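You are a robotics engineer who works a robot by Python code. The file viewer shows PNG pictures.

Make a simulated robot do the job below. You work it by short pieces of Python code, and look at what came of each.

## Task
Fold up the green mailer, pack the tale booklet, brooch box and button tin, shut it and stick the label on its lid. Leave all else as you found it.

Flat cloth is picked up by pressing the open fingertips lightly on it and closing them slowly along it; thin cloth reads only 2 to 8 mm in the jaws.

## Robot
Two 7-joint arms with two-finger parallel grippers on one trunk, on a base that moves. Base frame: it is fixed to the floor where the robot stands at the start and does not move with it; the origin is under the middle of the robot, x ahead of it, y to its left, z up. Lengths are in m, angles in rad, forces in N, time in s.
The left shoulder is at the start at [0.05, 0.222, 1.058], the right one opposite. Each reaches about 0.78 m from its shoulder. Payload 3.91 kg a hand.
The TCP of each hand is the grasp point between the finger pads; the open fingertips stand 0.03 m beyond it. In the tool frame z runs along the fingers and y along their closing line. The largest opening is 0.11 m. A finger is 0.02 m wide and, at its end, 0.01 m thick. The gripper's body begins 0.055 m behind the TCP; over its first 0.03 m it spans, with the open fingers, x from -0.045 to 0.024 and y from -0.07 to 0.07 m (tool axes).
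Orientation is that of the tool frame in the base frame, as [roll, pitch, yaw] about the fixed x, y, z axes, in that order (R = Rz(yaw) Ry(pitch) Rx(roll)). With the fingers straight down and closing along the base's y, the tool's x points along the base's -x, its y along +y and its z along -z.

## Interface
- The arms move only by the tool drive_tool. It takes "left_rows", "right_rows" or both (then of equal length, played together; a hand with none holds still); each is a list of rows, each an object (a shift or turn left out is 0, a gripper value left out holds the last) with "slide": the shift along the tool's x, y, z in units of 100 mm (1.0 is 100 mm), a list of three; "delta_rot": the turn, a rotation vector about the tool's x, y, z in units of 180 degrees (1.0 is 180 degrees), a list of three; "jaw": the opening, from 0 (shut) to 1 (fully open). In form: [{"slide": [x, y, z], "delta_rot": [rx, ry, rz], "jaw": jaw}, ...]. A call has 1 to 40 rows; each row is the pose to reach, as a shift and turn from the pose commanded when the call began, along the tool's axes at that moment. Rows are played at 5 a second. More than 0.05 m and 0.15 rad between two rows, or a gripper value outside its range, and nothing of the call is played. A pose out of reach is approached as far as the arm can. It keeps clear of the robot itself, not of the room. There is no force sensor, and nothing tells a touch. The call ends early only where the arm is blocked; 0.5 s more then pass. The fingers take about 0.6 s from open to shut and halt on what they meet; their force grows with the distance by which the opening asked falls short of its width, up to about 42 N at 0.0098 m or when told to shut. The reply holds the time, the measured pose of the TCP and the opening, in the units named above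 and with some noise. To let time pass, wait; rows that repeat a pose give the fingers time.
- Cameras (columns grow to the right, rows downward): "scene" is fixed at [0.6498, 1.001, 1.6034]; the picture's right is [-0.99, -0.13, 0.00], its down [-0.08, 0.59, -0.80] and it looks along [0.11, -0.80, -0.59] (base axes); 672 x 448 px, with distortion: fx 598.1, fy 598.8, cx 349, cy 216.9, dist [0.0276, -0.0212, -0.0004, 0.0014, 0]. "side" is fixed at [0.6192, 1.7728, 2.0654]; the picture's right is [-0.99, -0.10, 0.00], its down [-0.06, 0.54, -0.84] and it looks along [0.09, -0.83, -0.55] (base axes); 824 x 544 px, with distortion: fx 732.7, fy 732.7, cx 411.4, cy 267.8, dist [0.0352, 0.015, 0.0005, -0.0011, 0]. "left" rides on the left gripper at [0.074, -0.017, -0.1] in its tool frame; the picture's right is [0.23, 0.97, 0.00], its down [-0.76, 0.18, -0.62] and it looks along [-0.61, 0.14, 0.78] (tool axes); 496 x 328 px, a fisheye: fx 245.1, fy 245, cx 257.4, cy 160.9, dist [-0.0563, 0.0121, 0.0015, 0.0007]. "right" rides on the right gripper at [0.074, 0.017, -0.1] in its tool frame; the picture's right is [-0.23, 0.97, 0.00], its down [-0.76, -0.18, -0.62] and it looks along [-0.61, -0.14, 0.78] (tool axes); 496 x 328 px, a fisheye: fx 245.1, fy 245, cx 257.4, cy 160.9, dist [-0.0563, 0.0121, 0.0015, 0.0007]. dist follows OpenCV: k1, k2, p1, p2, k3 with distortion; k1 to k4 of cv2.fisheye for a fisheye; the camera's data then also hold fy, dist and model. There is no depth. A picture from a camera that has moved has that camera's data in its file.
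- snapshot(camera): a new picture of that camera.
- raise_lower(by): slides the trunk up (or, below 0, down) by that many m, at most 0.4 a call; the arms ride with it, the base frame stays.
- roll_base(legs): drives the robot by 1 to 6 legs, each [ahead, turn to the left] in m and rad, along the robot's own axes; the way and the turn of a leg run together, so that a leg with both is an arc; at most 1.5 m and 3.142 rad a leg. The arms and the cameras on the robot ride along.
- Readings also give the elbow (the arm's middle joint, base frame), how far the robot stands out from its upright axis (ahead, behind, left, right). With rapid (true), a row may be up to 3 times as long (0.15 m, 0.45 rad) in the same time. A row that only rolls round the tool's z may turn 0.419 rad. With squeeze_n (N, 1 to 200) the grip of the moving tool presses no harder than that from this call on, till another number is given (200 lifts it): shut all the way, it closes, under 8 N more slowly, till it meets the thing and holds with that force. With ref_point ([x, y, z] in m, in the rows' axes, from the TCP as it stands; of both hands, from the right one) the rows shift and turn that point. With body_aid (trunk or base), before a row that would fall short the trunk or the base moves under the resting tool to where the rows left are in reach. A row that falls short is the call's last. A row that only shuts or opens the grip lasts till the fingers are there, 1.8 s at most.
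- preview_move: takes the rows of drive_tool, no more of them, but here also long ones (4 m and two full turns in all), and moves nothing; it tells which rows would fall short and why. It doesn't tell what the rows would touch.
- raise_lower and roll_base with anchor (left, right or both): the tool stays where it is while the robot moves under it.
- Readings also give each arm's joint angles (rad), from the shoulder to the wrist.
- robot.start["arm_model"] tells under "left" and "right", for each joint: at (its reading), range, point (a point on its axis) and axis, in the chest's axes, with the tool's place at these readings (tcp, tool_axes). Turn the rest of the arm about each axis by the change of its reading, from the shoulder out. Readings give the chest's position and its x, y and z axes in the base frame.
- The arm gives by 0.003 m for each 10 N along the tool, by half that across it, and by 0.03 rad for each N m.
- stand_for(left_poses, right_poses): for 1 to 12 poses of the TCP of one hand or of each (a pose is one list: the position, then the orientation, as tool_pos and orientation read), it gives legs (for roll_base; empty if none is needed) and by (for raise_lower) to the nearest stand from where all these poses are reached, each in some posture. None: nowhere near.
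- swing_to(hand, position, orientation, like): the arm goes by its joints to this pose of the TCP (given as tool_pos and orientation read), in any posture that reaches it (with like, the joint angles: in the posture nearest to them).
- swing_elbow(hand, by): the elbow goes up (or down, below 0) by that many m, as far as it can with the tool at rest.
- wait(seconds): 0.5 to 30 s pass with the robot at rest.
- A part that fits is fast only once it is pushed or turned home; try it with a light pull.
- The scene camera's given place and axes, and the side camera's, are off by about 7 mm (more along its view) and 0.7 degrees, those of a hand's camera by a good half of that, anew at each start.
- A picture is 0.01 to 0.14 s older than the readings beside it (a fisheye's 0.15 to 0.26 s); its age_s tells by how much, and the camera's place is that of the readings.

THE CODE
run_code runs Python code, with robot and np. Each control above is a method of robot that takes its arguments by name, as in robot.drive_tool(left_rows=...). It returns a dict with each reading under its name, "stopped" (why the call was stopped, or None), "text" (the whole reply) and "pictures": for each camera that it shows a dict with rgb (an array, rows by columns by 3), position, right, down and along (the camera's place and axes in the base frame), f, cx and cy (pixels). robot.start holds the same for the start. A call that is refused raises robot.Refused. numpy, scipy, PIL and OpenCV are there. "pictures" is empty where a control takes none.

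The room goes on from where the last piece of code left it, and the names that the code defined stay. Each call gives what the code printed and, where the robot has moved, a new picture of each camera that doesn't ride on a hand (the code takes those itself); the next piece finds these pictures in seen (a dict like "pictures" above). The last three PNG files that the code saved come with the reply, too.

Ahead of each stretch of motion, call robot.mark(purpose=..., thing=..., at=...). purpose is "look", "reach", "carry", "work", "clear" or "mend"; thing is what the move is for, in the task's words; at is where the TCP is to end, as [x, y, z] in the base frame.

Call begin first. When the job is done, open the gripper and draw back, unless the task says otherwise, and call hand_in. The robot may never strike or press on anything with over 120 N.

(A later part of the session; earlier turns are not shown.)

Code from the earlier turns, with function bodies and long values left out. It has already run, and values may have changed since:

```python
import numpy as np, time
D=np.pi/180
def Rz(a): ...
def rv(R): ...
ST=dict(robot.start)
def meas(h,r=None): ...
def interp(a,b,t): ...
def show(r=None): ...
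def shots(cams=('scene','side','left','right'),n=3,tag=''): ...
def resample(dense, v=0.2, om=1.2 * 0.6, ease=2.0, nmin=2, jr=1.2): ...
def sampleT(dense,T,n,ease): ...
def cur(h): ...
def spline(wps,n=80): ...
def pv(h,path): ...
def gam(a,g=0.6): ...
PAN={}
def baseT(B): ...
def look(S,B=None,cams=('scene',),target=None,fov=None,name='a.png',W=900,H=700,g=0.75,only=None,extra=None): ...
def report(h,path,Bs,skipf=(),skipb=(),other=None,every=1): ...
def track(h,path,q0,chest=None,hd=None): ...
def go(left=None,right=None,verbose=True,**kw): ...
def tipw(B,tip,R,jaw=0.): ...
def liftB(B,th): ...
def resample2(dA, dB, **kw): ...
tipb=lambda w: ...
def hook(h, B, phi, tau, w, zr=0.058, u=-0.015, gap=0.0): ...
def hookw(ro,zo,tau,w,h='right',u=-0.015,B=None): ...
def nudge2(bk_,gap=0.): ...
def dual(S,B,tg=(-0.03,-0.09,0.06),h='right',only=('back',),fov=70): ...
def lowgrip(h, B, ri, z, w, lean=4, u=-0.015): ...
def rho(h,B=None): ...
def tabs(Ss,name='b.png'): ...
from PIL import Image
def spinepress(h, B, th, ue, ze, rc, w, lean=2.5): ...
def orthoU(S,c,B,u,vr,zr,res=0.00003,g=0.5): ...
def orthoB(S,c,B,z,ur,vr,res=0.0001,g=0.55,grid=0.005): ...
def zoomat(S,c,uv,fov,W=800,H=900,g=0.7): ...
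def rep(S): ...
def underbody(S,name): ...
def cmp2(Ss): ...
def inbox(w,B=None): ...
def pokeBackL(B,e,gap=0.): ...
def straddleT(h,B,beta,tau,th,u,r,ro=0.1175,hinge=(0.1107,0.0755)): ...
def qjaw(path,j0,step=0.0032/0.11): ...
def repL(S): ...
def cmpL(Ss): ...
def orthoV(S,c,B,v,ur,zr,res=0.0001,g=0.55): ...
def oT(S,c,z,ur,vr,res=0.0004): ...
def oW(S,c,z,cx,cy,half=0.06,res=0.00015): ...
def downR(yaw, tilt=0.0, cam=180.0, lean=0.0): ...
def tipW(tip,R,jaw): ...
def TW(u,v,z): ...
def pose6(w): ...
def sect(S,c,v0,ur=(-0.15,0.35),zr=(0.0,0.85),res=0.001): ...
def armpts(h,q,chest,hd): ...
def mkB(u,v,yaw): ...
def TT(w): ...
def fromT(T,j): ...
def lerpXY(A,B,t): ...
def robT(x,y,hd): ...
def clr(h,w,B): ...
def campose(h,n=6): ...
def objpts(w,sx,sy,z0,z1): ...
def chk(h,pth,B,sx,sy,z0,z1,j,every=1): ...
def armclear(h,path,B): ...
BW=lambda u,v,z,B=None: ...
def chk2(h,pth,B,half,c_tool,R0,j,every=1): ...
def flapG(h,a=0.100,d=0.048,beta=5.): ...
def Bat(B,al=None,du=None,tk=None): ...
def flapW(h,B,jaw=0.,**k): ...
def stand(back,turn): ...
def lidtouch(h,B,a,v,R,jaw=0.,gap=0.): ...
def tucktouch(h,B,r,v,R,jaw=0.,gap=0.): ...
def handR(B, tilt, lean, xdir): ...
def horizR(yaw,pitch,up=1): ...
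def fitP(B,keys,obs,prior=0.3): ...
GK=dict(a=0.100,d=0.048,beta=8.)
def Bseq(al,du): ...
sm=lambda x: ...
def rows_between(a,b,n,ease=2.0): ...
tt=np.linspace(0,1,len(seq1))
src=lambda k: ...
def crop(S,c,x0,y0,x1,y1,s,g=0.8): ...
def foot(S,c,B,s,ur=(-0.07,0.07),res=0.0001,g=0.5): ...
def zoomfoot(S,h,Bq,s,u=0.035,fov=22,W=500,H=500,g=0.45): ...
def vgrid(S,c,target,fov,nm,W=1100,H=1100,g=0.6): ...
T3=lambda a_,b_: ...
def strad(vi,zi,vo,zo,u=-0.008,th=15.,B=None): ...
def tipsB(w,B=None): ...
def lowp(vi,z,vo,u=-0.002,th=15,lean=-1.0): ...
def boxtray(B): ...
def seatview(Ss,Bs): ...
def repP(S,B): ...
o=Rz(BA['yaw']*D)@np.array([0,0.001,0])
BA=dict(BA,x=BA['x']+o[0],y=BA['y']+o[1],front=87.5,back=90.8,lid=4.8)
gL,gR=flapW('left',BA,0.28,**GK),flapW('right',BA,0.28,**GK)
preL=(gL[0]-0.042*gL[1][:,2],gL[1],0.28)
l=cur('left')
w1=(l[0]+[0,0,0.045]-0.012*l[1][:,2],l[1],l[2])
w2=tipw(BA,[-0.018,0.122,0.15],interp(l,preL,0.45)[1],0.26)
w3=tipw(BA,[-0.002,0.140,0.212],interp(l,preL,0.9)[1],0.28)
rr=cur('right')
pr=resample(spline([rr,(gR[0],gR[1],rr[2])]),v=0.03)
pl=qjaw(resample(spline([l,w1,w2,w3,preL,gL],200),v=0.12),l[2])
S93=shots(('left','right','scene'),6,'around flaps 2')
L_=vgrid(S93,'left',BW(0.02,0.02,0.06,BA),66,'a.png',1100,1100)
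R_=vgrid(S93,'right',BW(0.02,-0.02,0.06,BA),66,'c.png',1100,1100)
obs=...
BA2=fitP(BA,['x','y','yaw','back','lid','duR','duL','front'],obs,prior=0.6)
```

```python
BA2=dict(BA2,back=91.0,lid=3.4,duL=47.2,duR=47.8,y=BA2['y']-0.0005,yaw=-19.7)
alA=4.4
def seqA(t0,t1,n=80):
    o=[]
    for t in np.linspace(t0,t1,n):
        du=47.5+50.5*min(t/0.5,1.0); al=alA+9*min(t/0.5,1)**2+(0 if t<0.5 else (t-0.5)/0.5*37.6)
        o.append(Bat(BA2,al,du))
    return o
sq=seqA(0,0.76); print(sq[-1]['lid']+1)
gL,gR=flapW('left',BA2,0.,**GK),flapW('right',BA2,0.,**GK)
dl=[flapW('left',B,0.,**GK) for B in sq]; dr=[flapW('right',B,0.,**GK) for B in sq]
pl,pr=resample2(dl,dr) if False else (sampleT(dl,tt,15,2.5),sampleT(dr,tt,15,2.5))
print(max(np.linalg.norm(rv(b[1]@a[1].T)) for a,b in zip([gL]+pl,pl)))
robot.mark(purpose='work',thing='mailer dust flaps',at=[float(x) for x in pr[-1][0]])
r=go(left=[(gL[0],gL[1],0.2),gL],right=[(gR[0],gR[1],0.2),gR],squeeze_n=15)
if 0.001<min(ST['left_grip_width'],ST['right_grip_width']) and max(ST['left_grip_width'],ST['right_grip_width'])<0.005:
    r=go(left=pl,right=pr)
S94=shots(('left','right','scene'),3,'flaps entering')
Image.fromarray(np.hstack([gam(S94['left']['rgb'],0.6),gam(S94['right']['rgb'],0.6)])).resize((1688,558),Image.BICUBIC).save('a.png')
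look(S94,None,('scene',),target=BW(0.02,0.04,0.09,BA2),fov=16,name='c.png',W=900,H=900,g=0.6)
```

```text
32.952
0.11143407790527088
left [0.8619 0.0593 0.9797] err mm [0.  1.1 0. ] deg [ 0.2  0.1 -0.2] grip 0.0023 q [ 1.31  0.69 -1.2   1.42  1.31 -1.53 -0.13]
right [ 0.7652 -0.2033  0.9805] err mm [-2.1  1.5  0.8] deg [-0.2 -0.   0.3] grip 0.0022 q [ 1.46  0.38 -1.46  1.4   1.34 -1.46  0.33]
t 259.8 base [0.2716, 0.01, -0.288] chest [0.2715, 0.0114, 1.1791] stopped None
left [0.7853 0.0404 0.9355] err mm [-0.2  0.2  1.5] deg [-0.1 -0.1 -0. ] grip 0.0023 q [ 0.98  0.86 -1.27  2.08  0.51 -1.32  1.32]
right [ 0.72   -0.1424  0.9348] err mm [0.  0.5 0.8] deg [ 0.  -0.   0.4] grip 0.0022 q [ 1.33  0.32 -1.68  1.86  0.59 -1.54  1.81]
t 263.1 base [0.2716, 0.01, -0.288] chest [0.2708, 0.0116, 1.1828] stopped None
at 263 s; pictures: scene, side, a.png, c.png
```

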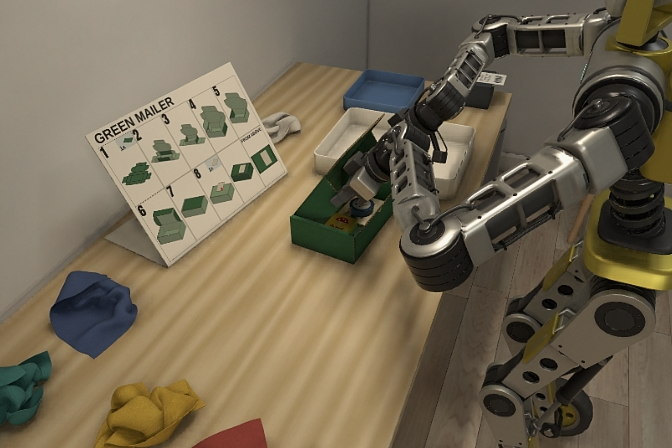

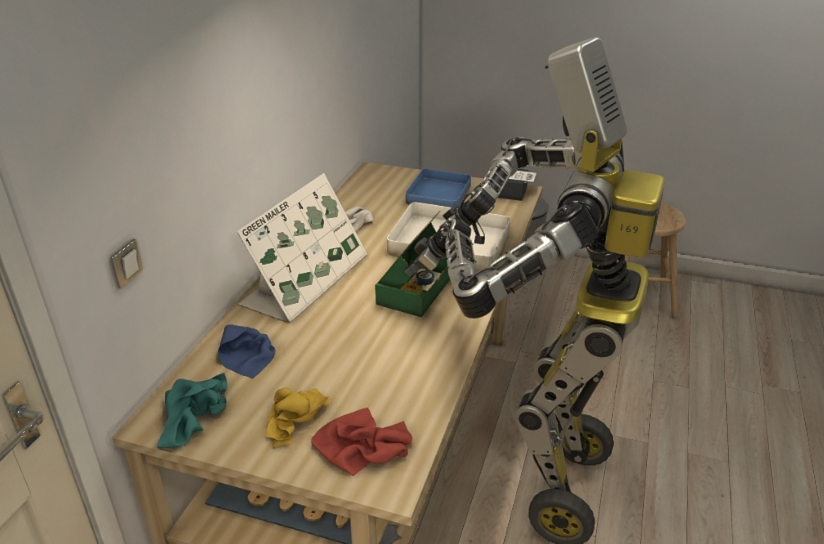

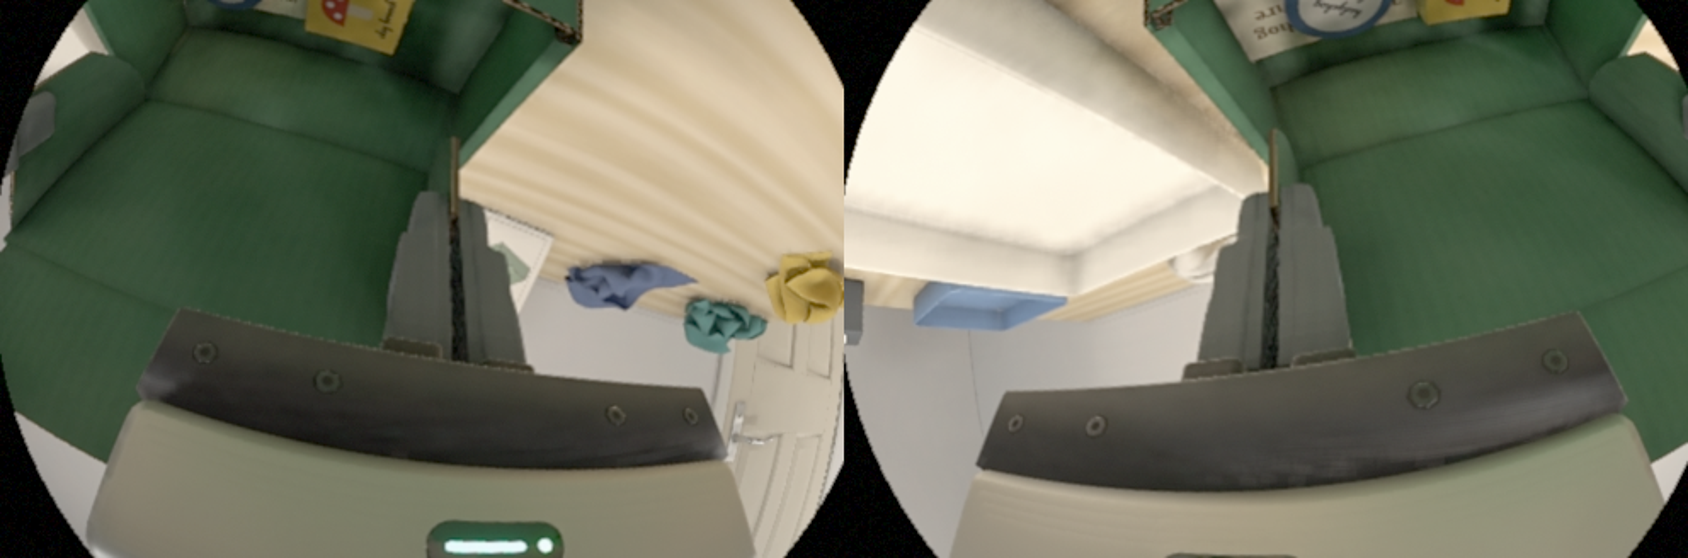

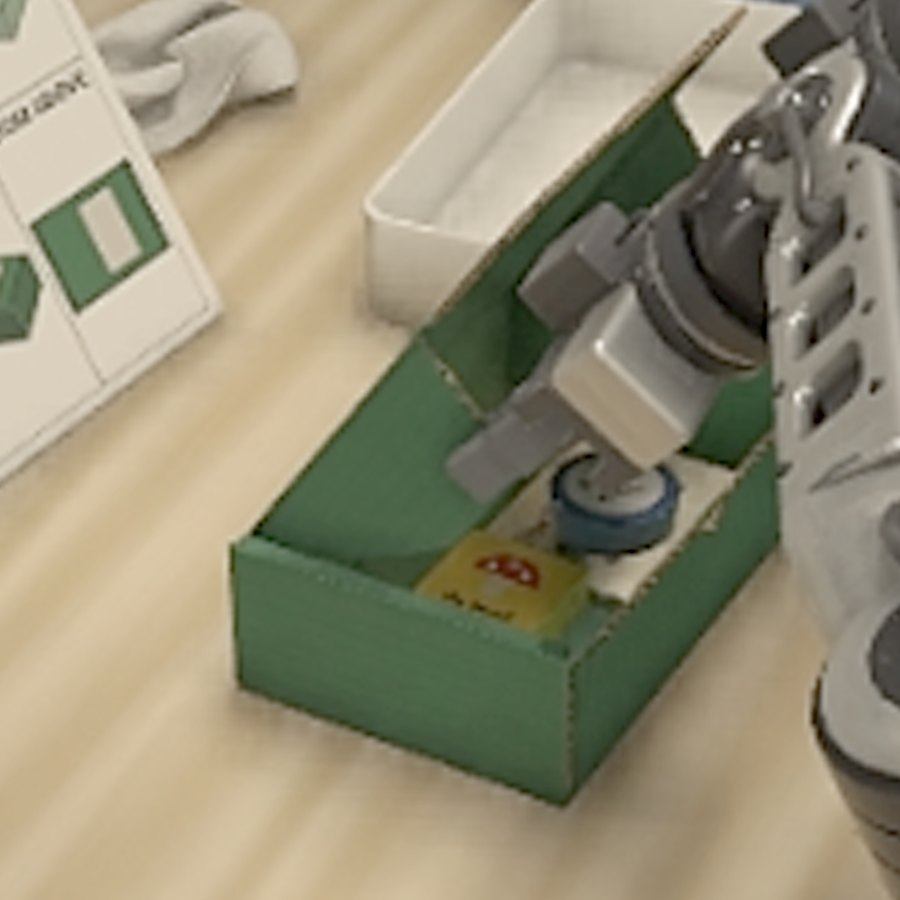

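```python
sq2=[Bat(BA2,a_,98) for a_ in np.linspace(32.952,52,80)]
pl2=sampleT([flapW('left',B,0.,**GK) for B in sq2],tt,7,2.0); pr2=sampleT([flapW('right',B,0.,**GK) for B in sq2],tt,7,2.0)
BH=dict(Bat(BA2,52,98),duL=89,tuck=0.5)
RLh=handR(BA2,2,5,[-1,0,0]); VL=0.042; AH=0.070
def holdW(B,gap=0.,a=AH): return lidtouch('left',B,a,VL,RLh,0.,gap)
g=pl2[-1]; g0=(g[0],g[1],0.22)
w1=(g[0]-0.034*g[1][:,2]+0.003*np.array([0,0,1]),g[1],0.22)
bvA=baseT(BA2)[:3,1]
w2=(w1[0]+0.038*bvA+[0,0,0.012],interp(g,holdW(BH),0.15)[1],0.1)
w3=tipw(BA2,[-0.022,0.140,0.178],interp(g,holdW(BH),0.6)[1],0.0)
w4=tipw(BA2,[0.012,0.075,0.155],interp(g,holdW(BH),0.95)[1],0.0)
ph=qjaw(resample(spline([g0,w1,w2,w3,w4,holdW(BH,0.012),holdW(BH,0.0005)],240),v=0.11,om=0.6),0.22); print(len(ph))
report('left',ph,BH,other=[pr2[-1]])
Q,E=track('left',pl2+ph,ST['left_joint angles']); print(Q.min(0).round(2),Q.max(0).round(2),E.max()); pv('left',pl2+ph); pv('right',pr2)
```

```text
17
 0 fing duL 0 body tuck 10 table 84 tray 217 wr 0.32 hand 63
 1 fing duL 0 body tuck 12 table 92 tray 219 wr 0.30 hand 61
 2 fing duL 15 body tuck 22 table 107 tray 232 wr 0.28 hand 70
 3 fing duL 16 body tuck 27 table 112 tray 254 wr 0.28 hand 91
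 4 fing duL 21 body tuck 18 table 118 tray 272 wr 0.28 hand 108
 5 fing duL 20 body tuck 17 table 132 tray 283 wr 0.29 hand 116
 6 fing duL 22 body tuck 21 table 148 tray 294 wr 0.31 hand 123
 7 fing lid 23 body tuck 31 table 163 tray 306 wr 0.33 hand 135
 8 fing lid 29 body tuck 48 table 174 tray 313 wr 0.36 hand 147
 9 fing lid 24 body tuck 56 table 172 tray 303 wr 0.39 hand 148
10 fing lid 20 body tuck 62 table 167 tray 285 wr 0.42 hand 141
11 fing lid 19 body tuck 66 table 162 tray 265 wr 0.44 hand 133
12 fing lid 19 body tuck 66 table 156 tray 245 wr 0.47 hand 128
13 fing lid 18 body tuck 64 table 148 tray 226 wr 0.48 hand 124
14 fing lid 16 body tuck 60 table 138 tray 206 wr 0.50 hand 117
15 fing lid 5 body tuck 50 table 125 tray 197 wr 0.50 hand 106
16 fing lid 0 body tuck 45 table 122 tray 197 wr 0.50 hand 103
[ 0.72  0.4  -1.37  1.21 -0.17 -1.6   0.71] [ 1.3   1.11 -1.18  2.3   1.3  -1.15  1.61] 3.3066683664670894e-05
preview: every row is in reach
preview: every row is in reach
at 263 s; pictures: scene, side
```

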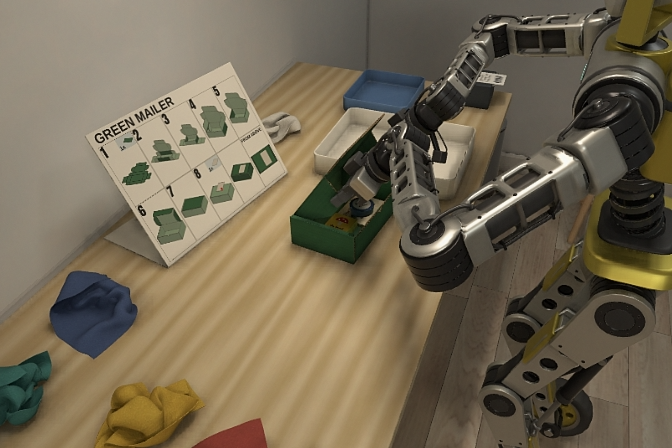

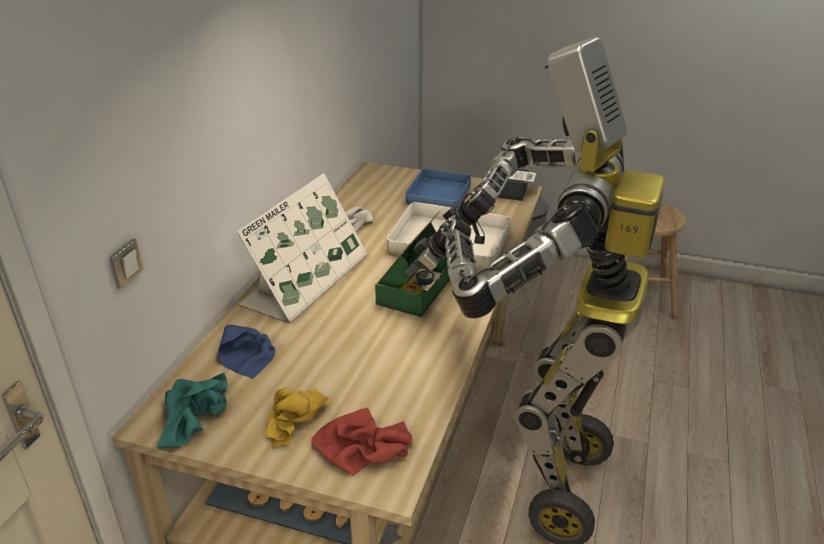

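```python
import linecache
cs=sorted([k for k in linecache.cache.keys() if k.startswith('code')],key=lambda s:int(''.join(c for c in s if c.isdigit()) or 0))
for n,(par,hp,ax,poly) in PAN.items(): print(n,par,None if hp is None else (np.array(hp)*1e3).round(1),ax,(np.array(poly)[:,:2]*1e3).round(1).tolist())
print(GK)
S95=shots(('scene','side','left','right'),3,'before pitch')
look(S95,None,('scene','side'),target=BW(0.02,0.0,0.1,BA2),fov=20,name='a.png',W=800,H=800,g=0.6)
Image.fromarray(np.hstack([gam(S95['left']['rgb'],0.6),gam(S95['right']['rgb'],0.6)])).resize((1688,558),Image.BICUBIC).save('b.png')
Image.fromarray(S95['scene']['rgb']).resize((1344,896),Image.BICUBIC).save('c.png')
```

```text
base None None None [[-74.0, -116.0], [74.0, -116.0], [74.0, 116.0], [-74.0, 116.0]]
front base [-74.   0.   0.] [0. 1. 0.] [[-74.0, -112.5], [-145.0, -112.5], [-145.0, 112.5], [-74.0, 112.5]]
back base [74.  0.  0.] [ 0. -1.  0.] [[74.0, -112.5], [145.5, -112.5], [145.5, 112.5], [74.0, 112.5]]
lid back [145.5   0.    0. ] [ 0. -1.  0.] [[145.5, -104.5], [290.5, -104.5], [290.5, 104.5], [145.5, 104.5]]
tuck lid [290.5   0.    0. ] [ 0. -1.  0.] [[290.5, -101.0], [340.0, -99.0], [351.0, -93.0], [355.5, -82.0], [355.5, 82.0], [351.0, 93.0], [340.0, 99.0], [290.5, 101.0]]
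efL front [  0.  112.5   0. ] [1. 0. 0.] [[-77.5, 112.5], [-79.0, 183.0], [-127.0, 183.0], [-139.0, 159.0], [-143.0, 112.5]]
ebL back [  0.  112.5   0. ] [1. 0. 0.] [[77.5, 112.5], [79.0, 183.0], [127.0, 183.0], [139.0, 159.0], [143.0, 112.5]]
duL lid [  0.  104.5   0. ] [1. 0. 0.] [[149.0, 104.5], [152.0, 118.0], [164.0, 136.0], [183.0, 152.0], [210.0, 167.0], [261.0, 167.0], [283.0, 104.5]]
outL base [  0. 116.   0.] [1. 0. 0.] [[-74.5, 116.0], [-74.5, 187.0], [74.5, 187.0], [74.5, 116.0]]
spL outL [  0. 187.   0.] [1. 0. 0.] [[-71.0, 187.0], [-71.0, 194.0], [71.0, 194.0], [71.0, 187.0]]
inL spL [  0. 194.   0.] [1. 0. 0.] [[-71.0, 194.0], [-68.0, 263.0], [68.0, 263.0], [71.0, 194.0]]
efR front [   0.  -112.5    0. ] [-1.  0.  0.] [[-77.5, -112.5], [-79.0, -183.0], [-127.0, -183.0], [-139.0, -159.0], [-143.0, -112.5]]
ebR back [   0.  -112.5    0. ] [-1.  0.  0.] [[77.5, -112.5], [79.0, -183.0], [127.0, -183.0], [139.0, -159.0], [143.0, -112.5]]
duR lid [   0.  -104.5    0. ] [-1.  0.  0.] [[149.0, -104.5], [152.0, -118.0], [164.0, -136.0], [183.0, -152.0], [210.0, -167.0], [261.0, -167.0], [283.0, -104.5]]
outR base [   0. -116.    0.] [-1.  0.  0.] [[-74.5, -116.0], [-74.5, -187.0], [74.5, -187.0], [74.5, -116.0]]
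spR outR [   0. -187.    0.] [-1.  0.  0.] [[-71.0, -187.0], [-71.0, -194.0], [71.0, -194.0], [71.0, -187.0]]
inR spR [   0. -194.    0.] [-1.  0.  0.] [[-71.0, -194.0], [-68.0, -263.0], [68.0, -263.0], [71.0, -194.0]]
{'a': 0.1, 'd': 0.048, 'beta': 8.0}
at 263 s; pictures: a.png, b.png, c.png
```

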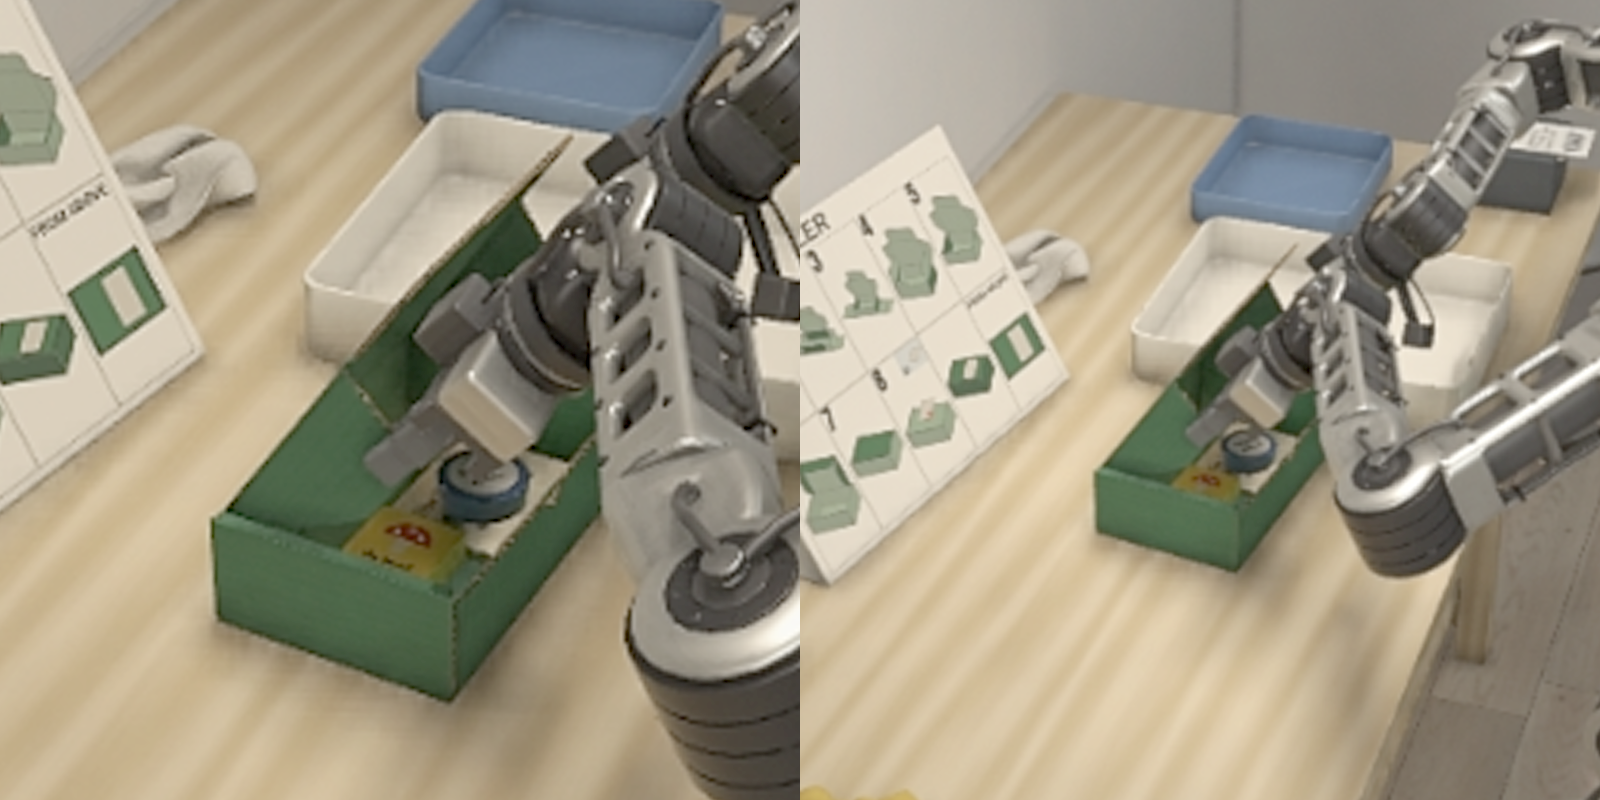

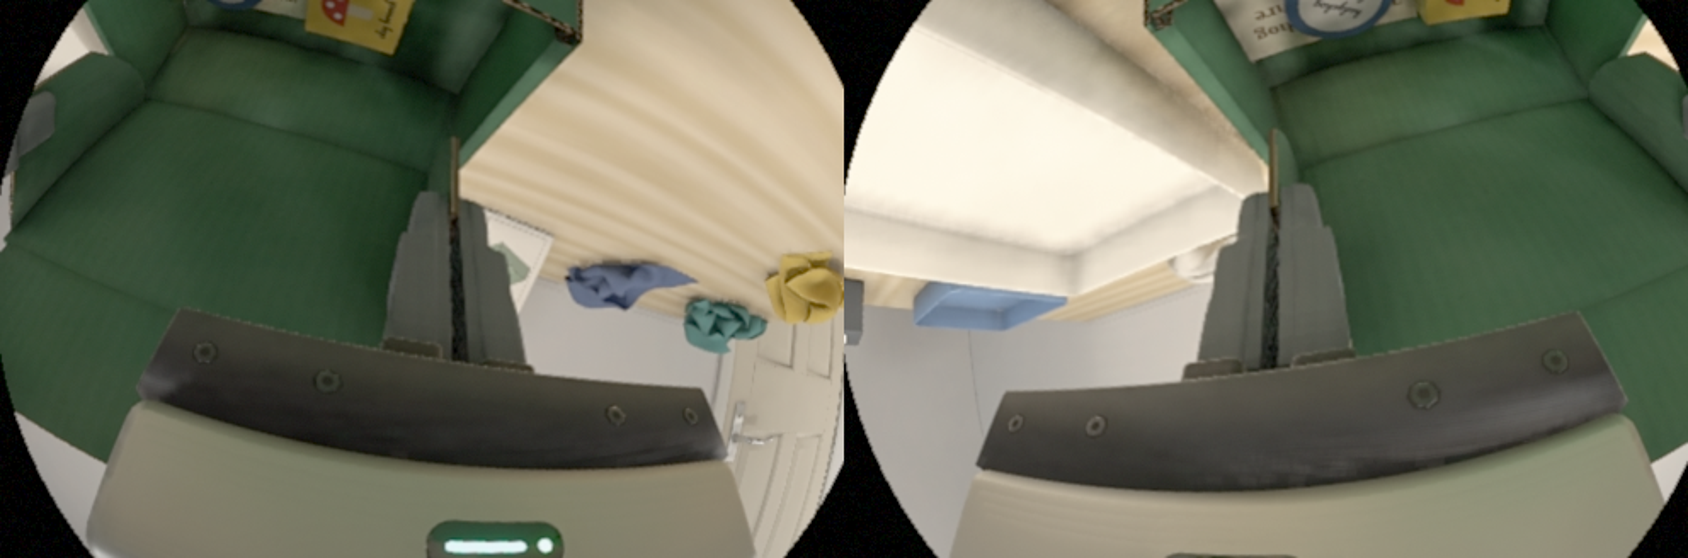

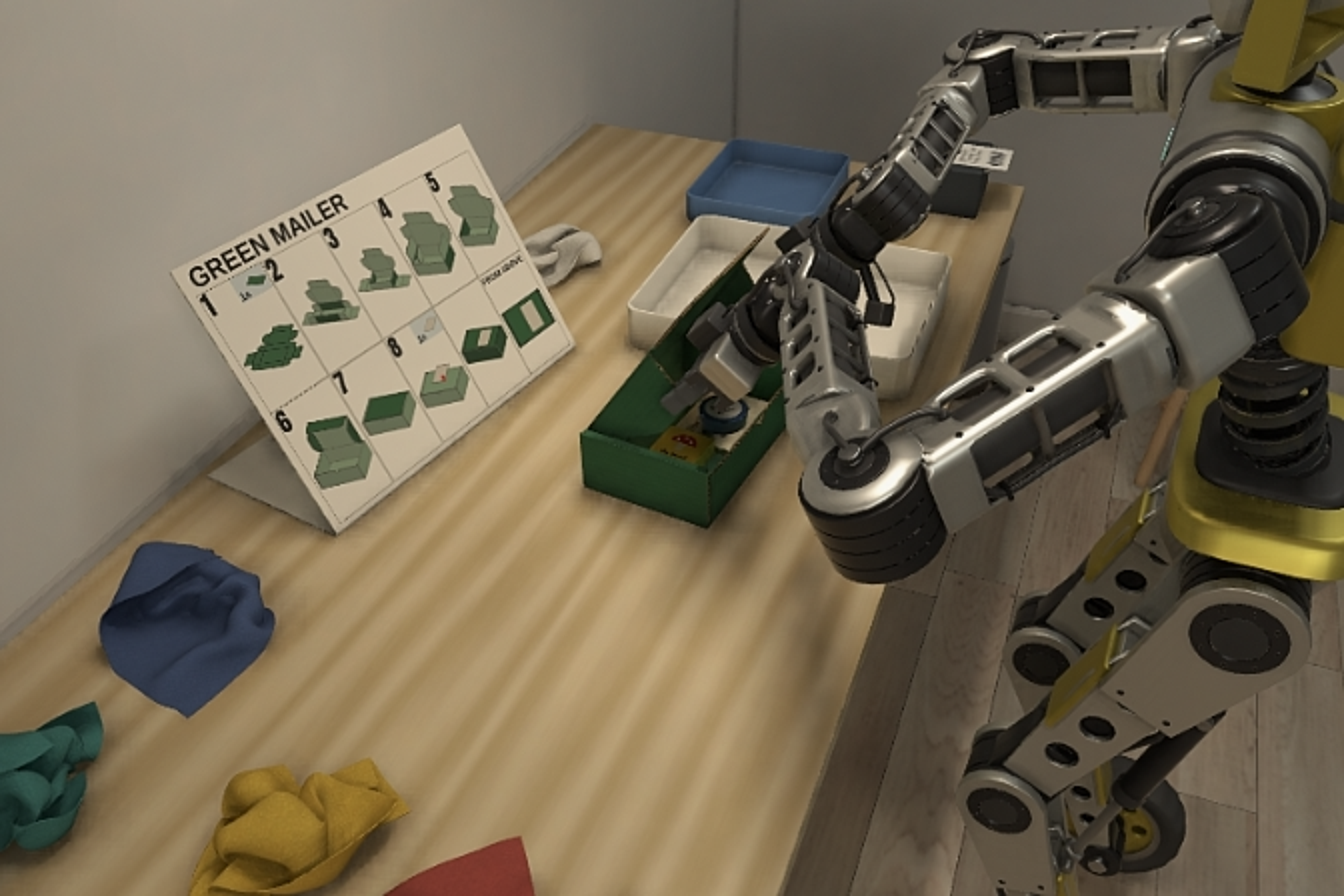

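```python
show()
report('left',ph,BH,other=[pr2[-1]])
print(inbox(pl2[-1],BA2),inbox(pr2[-1],BA2))
print([ (inbox(w,BA2).tolist(),round(w[2],2)) for w in ph])
```

```text
left [0.7853 0.0404 0.9355] err mm [-0.2  0.2  1.5] deg [-0.1 -0.1 -0. ] grip 0.0023 q [ 0.98  0.86 -1.27  2.08  0.51 -1.32  1.32]
right [ 0.72   -0.1424  0.9348] err mm [0.  0.5 0.8] deg [ 0.  -0.   0.4] grip 0.0022 q [ 1.33  0.32 -1.68  1.86  0.59 -1.54  1.81]
t 263.1 base [0.2716, 0.01, -0.288] chest [0.2708, 0.0116, 1.1828] stopped None
 0 fing duL 0 body tuck 10 table 84 tray 217 wr 0.32 hand 63
 1 fing duL 0 body tuck 12 table 92 tray 219 wr 0.30 hand 61
 2 fing duL 15 body tuck 22 table 107 tray 232 wr 0.28 hand 70
 3 fing duL 16 body tuck 27 table 112 tray 254 wr 0.28 hand 91
 4 fing duL 21 body tuck 18 table 118 tray 272 wr 0.28 hand 108
 5 fing duL 20 body tuck 17 table 132 tray 283 wr 0.29 hand 116
 6 fing duL 22 body tuck 21 table 148 tray 294 wr 0.31 hand 123
 7 fing lid 23 body tuck 31 table 163 tray 306 wr 0.33 hand 135
 8 fing lid 29 body tuck 48 table 174 tray 313 wr 0.36 hand 147
 9 fing lid 24 body tuck 56 table 172 tray 303 wr 0.39 hand 148
10 fing lid 20 body tuck 62 table 167 tray 285 wr 0.42 hand 141
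11 fing lid 19 body tuck 66 table 162 tray 265 wr 0.44 hand 133
12 fing lid 19 body tuck 66 table 156 tray 245 wr 0.47 hand 128
13 fing lid 18 body tuck 64 table 148 tray 226 wr 0.48 hand 124
14 fing lid 16 body tuck 60 table 138 tray 206 wr 0.50 hand 117
15 fing lid 5 body tuck 50 table 125 tray 197 wr 0.50 hand 106
16 fing lid 0 body tuck 45 table 122 tray 197 wr 0.50 hand 103
[-35.3  97.8  95.6] [-35.3 -97.8  95.6]
[([-39.7, 96.6, 98.2], 0.22), ([-53.2, 94.3, 106.1], 0.22), ([-66.2, 101.6, 117.4], np.float64(0.17)), ([-69.2, 121.8, 120.1], np.float64(0.12)), ([-65.6, 135.0, 125.7], np.float64(0.08)), ([-56.0, 137.5, 138.9], np.float64(0.08)), ([-45.3, 139.5, 153.8], np.float64(0.04)), ([-34.0, 140.9, 168.3], np.float64(0.04)), ([-23.4, 140.5, 177.9], np.float64(0.0)), ([-14.5, 131.1, 175.1], np.float64(0.0)), ([-5.4, 114.0, 169.6], np.float64(0.0)), ([2.7, 96.3, 163.6], np.float64(0.0)), ([10.3, 78.8, 156.8], np.float64(0.0)), ([19.3, 62.3, 148.4], np.float64(0.0)), ([28.0, 46.6, 137.9], np.float64(0.0)), ([27.2, 41.5, 125.1], np.float64(0.0)), ([23.2, 42.0, 121.8], np.float64(0.0))]
at 263 s; pictures: none, as the robot has not moved
```

```python
robot.mark(purpose='work',thing='mailer lid and dust flaps',at=[float(x) for x in pr2[-1][0]])
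r=go(left=pl2,right=pr2,squeeze_n=15)
S96=shots(('left','right','scene','side'),3,'lid 52')
Image.fromarray(np.hstack([gam(S96['left']['rgb'],0.6),gam(S96['right']['rgb'],0.6)])).resize((1688,558),Image.BICUBIC).save('a.png')
B52=Bat(BA2,52,98)
look(S96,None,('scene','side'),target=BW(0.0,0.04,0.09,BA2),fov=16,name='b.png',W=850,H=850,g=0.6)
look(S96,B52,('scene',),target=BW(0.0,0.04,0.09,BA2),fov=16,name='c.png',W=850,H=850,g=0.6)
```

```text
left [0.7663 0.0467 0.8934] err mm [-0.3 -0.3  1. ] deg [-0.  -0.  -0.1] grip 0.0023 q [ 0.75  0.9  -1.38  2.13 -0.16 -1.18  1.62]
right [ 0.7002 -0.1362  0.8922] err mm [-0.8 -0.1 -0.2] deg [0.  0.1 0.2] grip 0.0022 q [ 1.23  0.26 -1.91  1.89  0.11 -1.64  2.07]
t 264.9 base [0.2716, 0.01, -0.288] chest [0.2708, 0.0122, 1.1815] stopped None
at 265 s; pictures: scene, side, a.png, b.png, c.png
```

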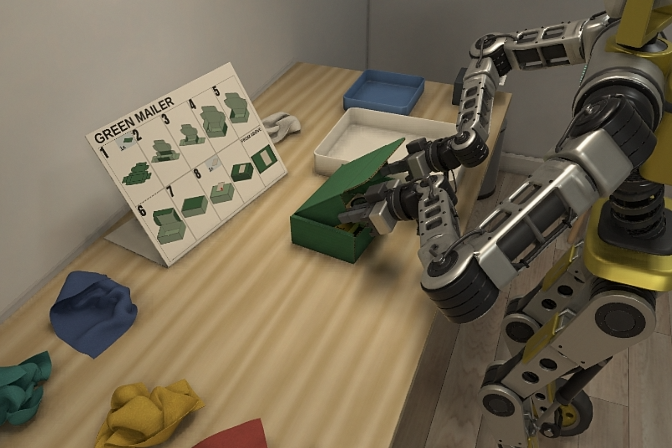

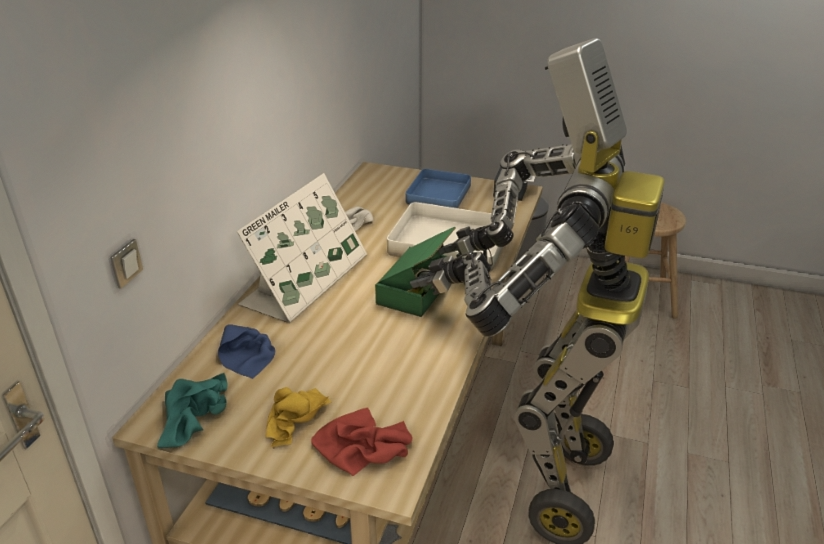

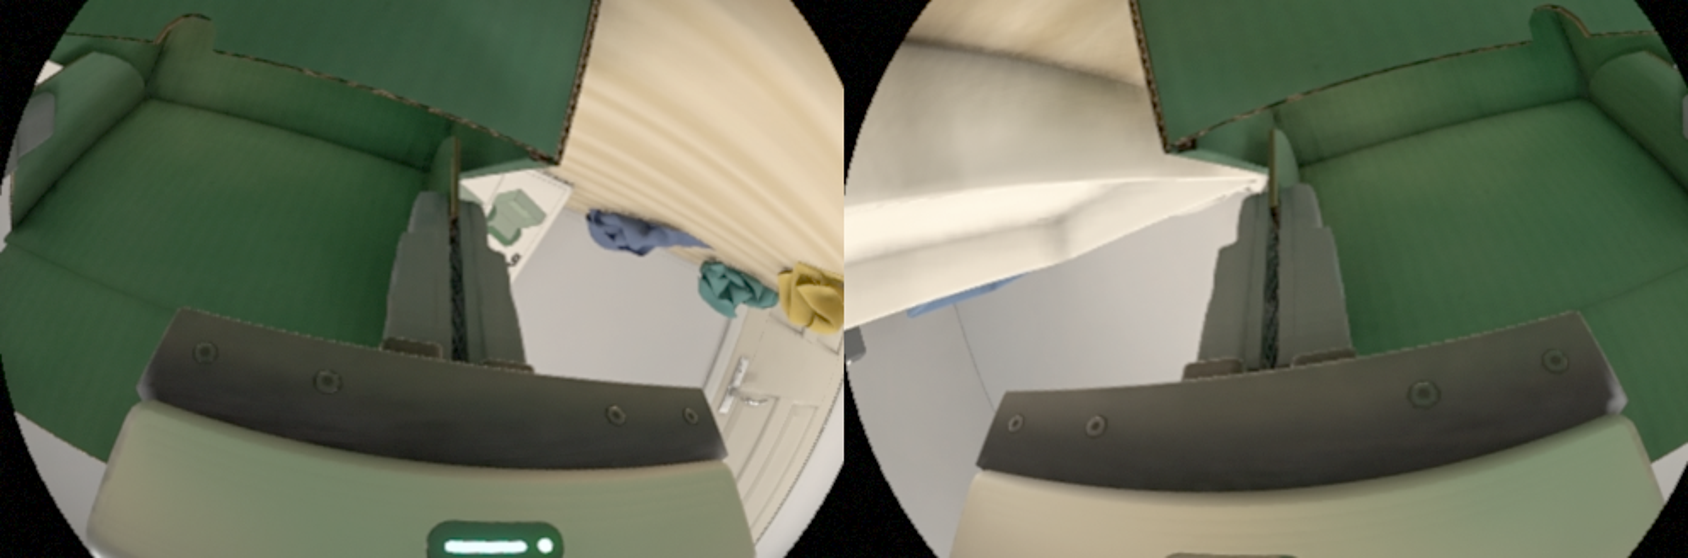

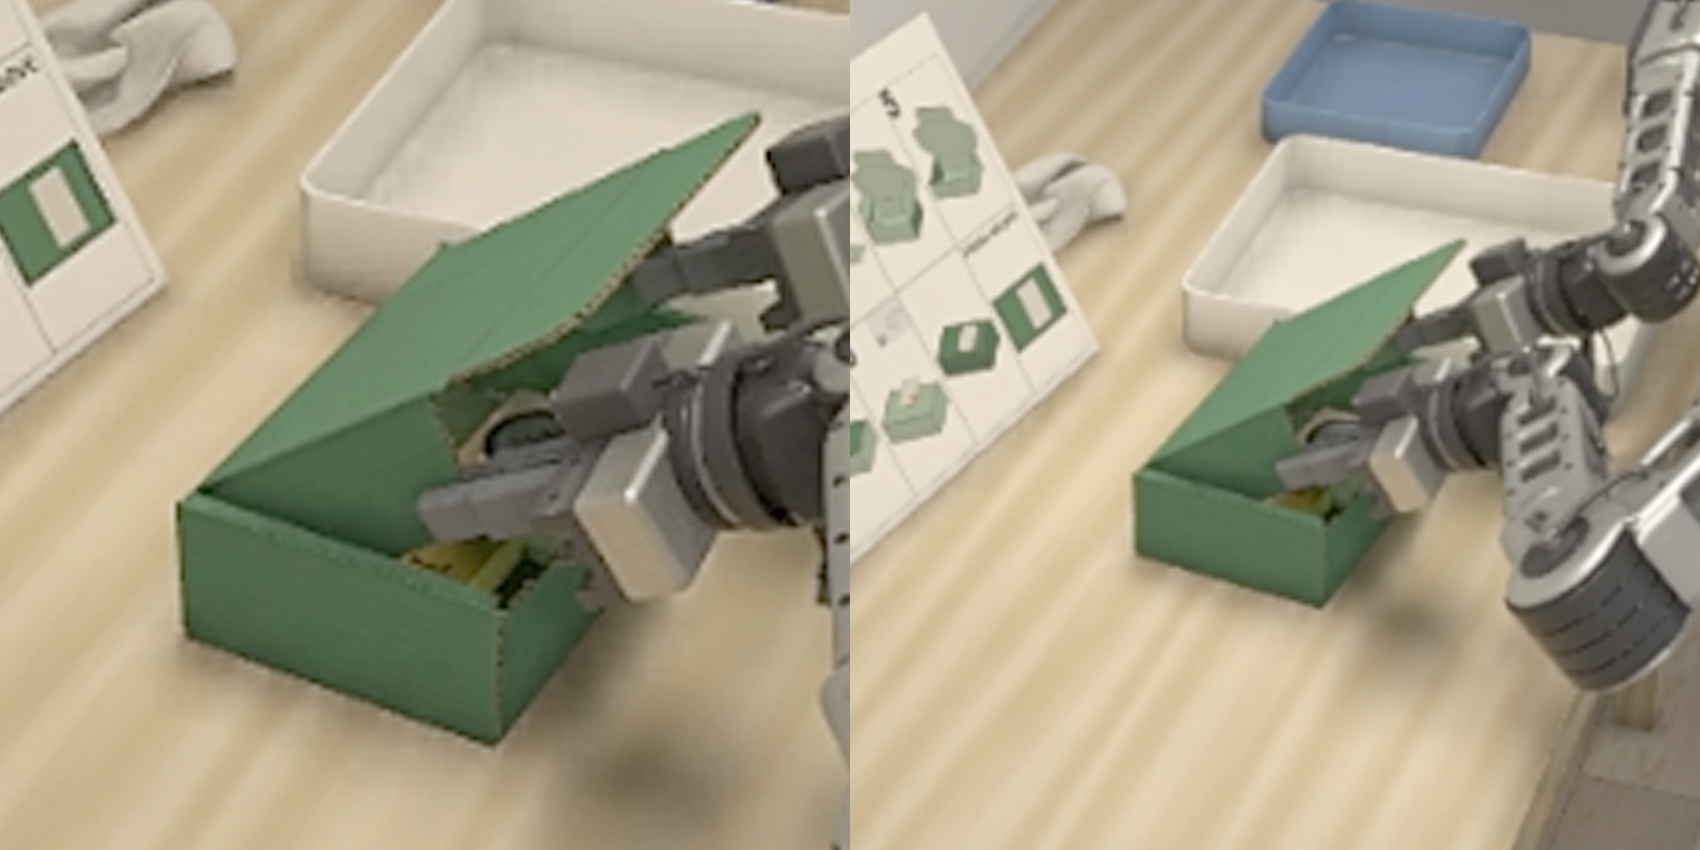

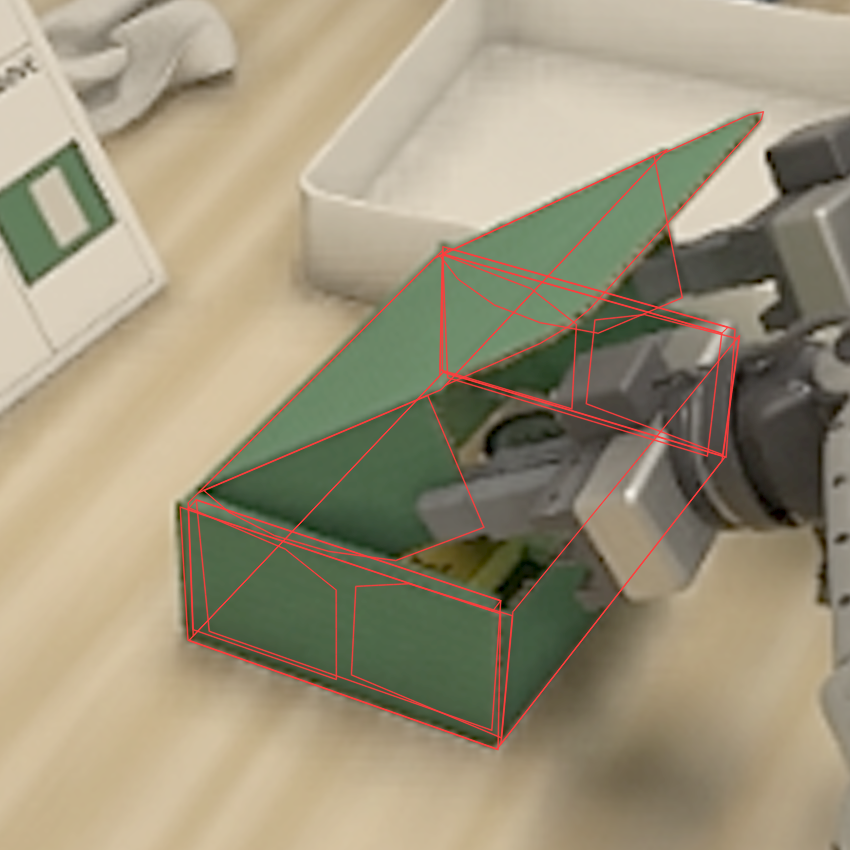

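```python
robot.mark(purpose='reach',thing='mailer lid',at=[float(x) for x in ph[-1][0]])
r=go(left=[g0]+ph,squeeze_n=15)
S97=shots(('left','right','scene','side'),3,'left holds lid')
Image.fromarray(np.hstack([gam(S97['left']['rgb'],0.6),gam(S97['right']['rgb'],0.6)])).resize((1688,558),Image.BICUBIC).save('a.png')
look(S97,None,('scene','side'),target=BW(0.0,0.04,0.09,BA2),fov=16,name='b.png',W=850,H=850,g=0.6)
look(S97,BH,('scene',),target=BW(0.0,0.04,0.09,BA2),fov=16,name='c.png',W=850,H=850,g=0.6)
```

```text
left [ 0.8292 -0.0306  0.9345] err mm [1.8 0.1 1.1] deg [ 0.2  0.  -0.1] grip 0.0 q [ 1.3   0.41 -1.3   1.23  1.32 -1.56  0.72]
right [ 0.7    -0.1362  0.8924] err mm [-1.  -0.1 -0. ] deg [0.2 0.3 0.1] grip 0.0022 q [ 1.23  0.26 -1.91  1.89  0.11 -1.64  2.07]
t 269.1 base [0.2716, 0.01, -0.288] chest [0.2707, 0.0122, 1.1811] stopped None
at 269 s; pictures: scene, side, a.png, b.png, c.png
```

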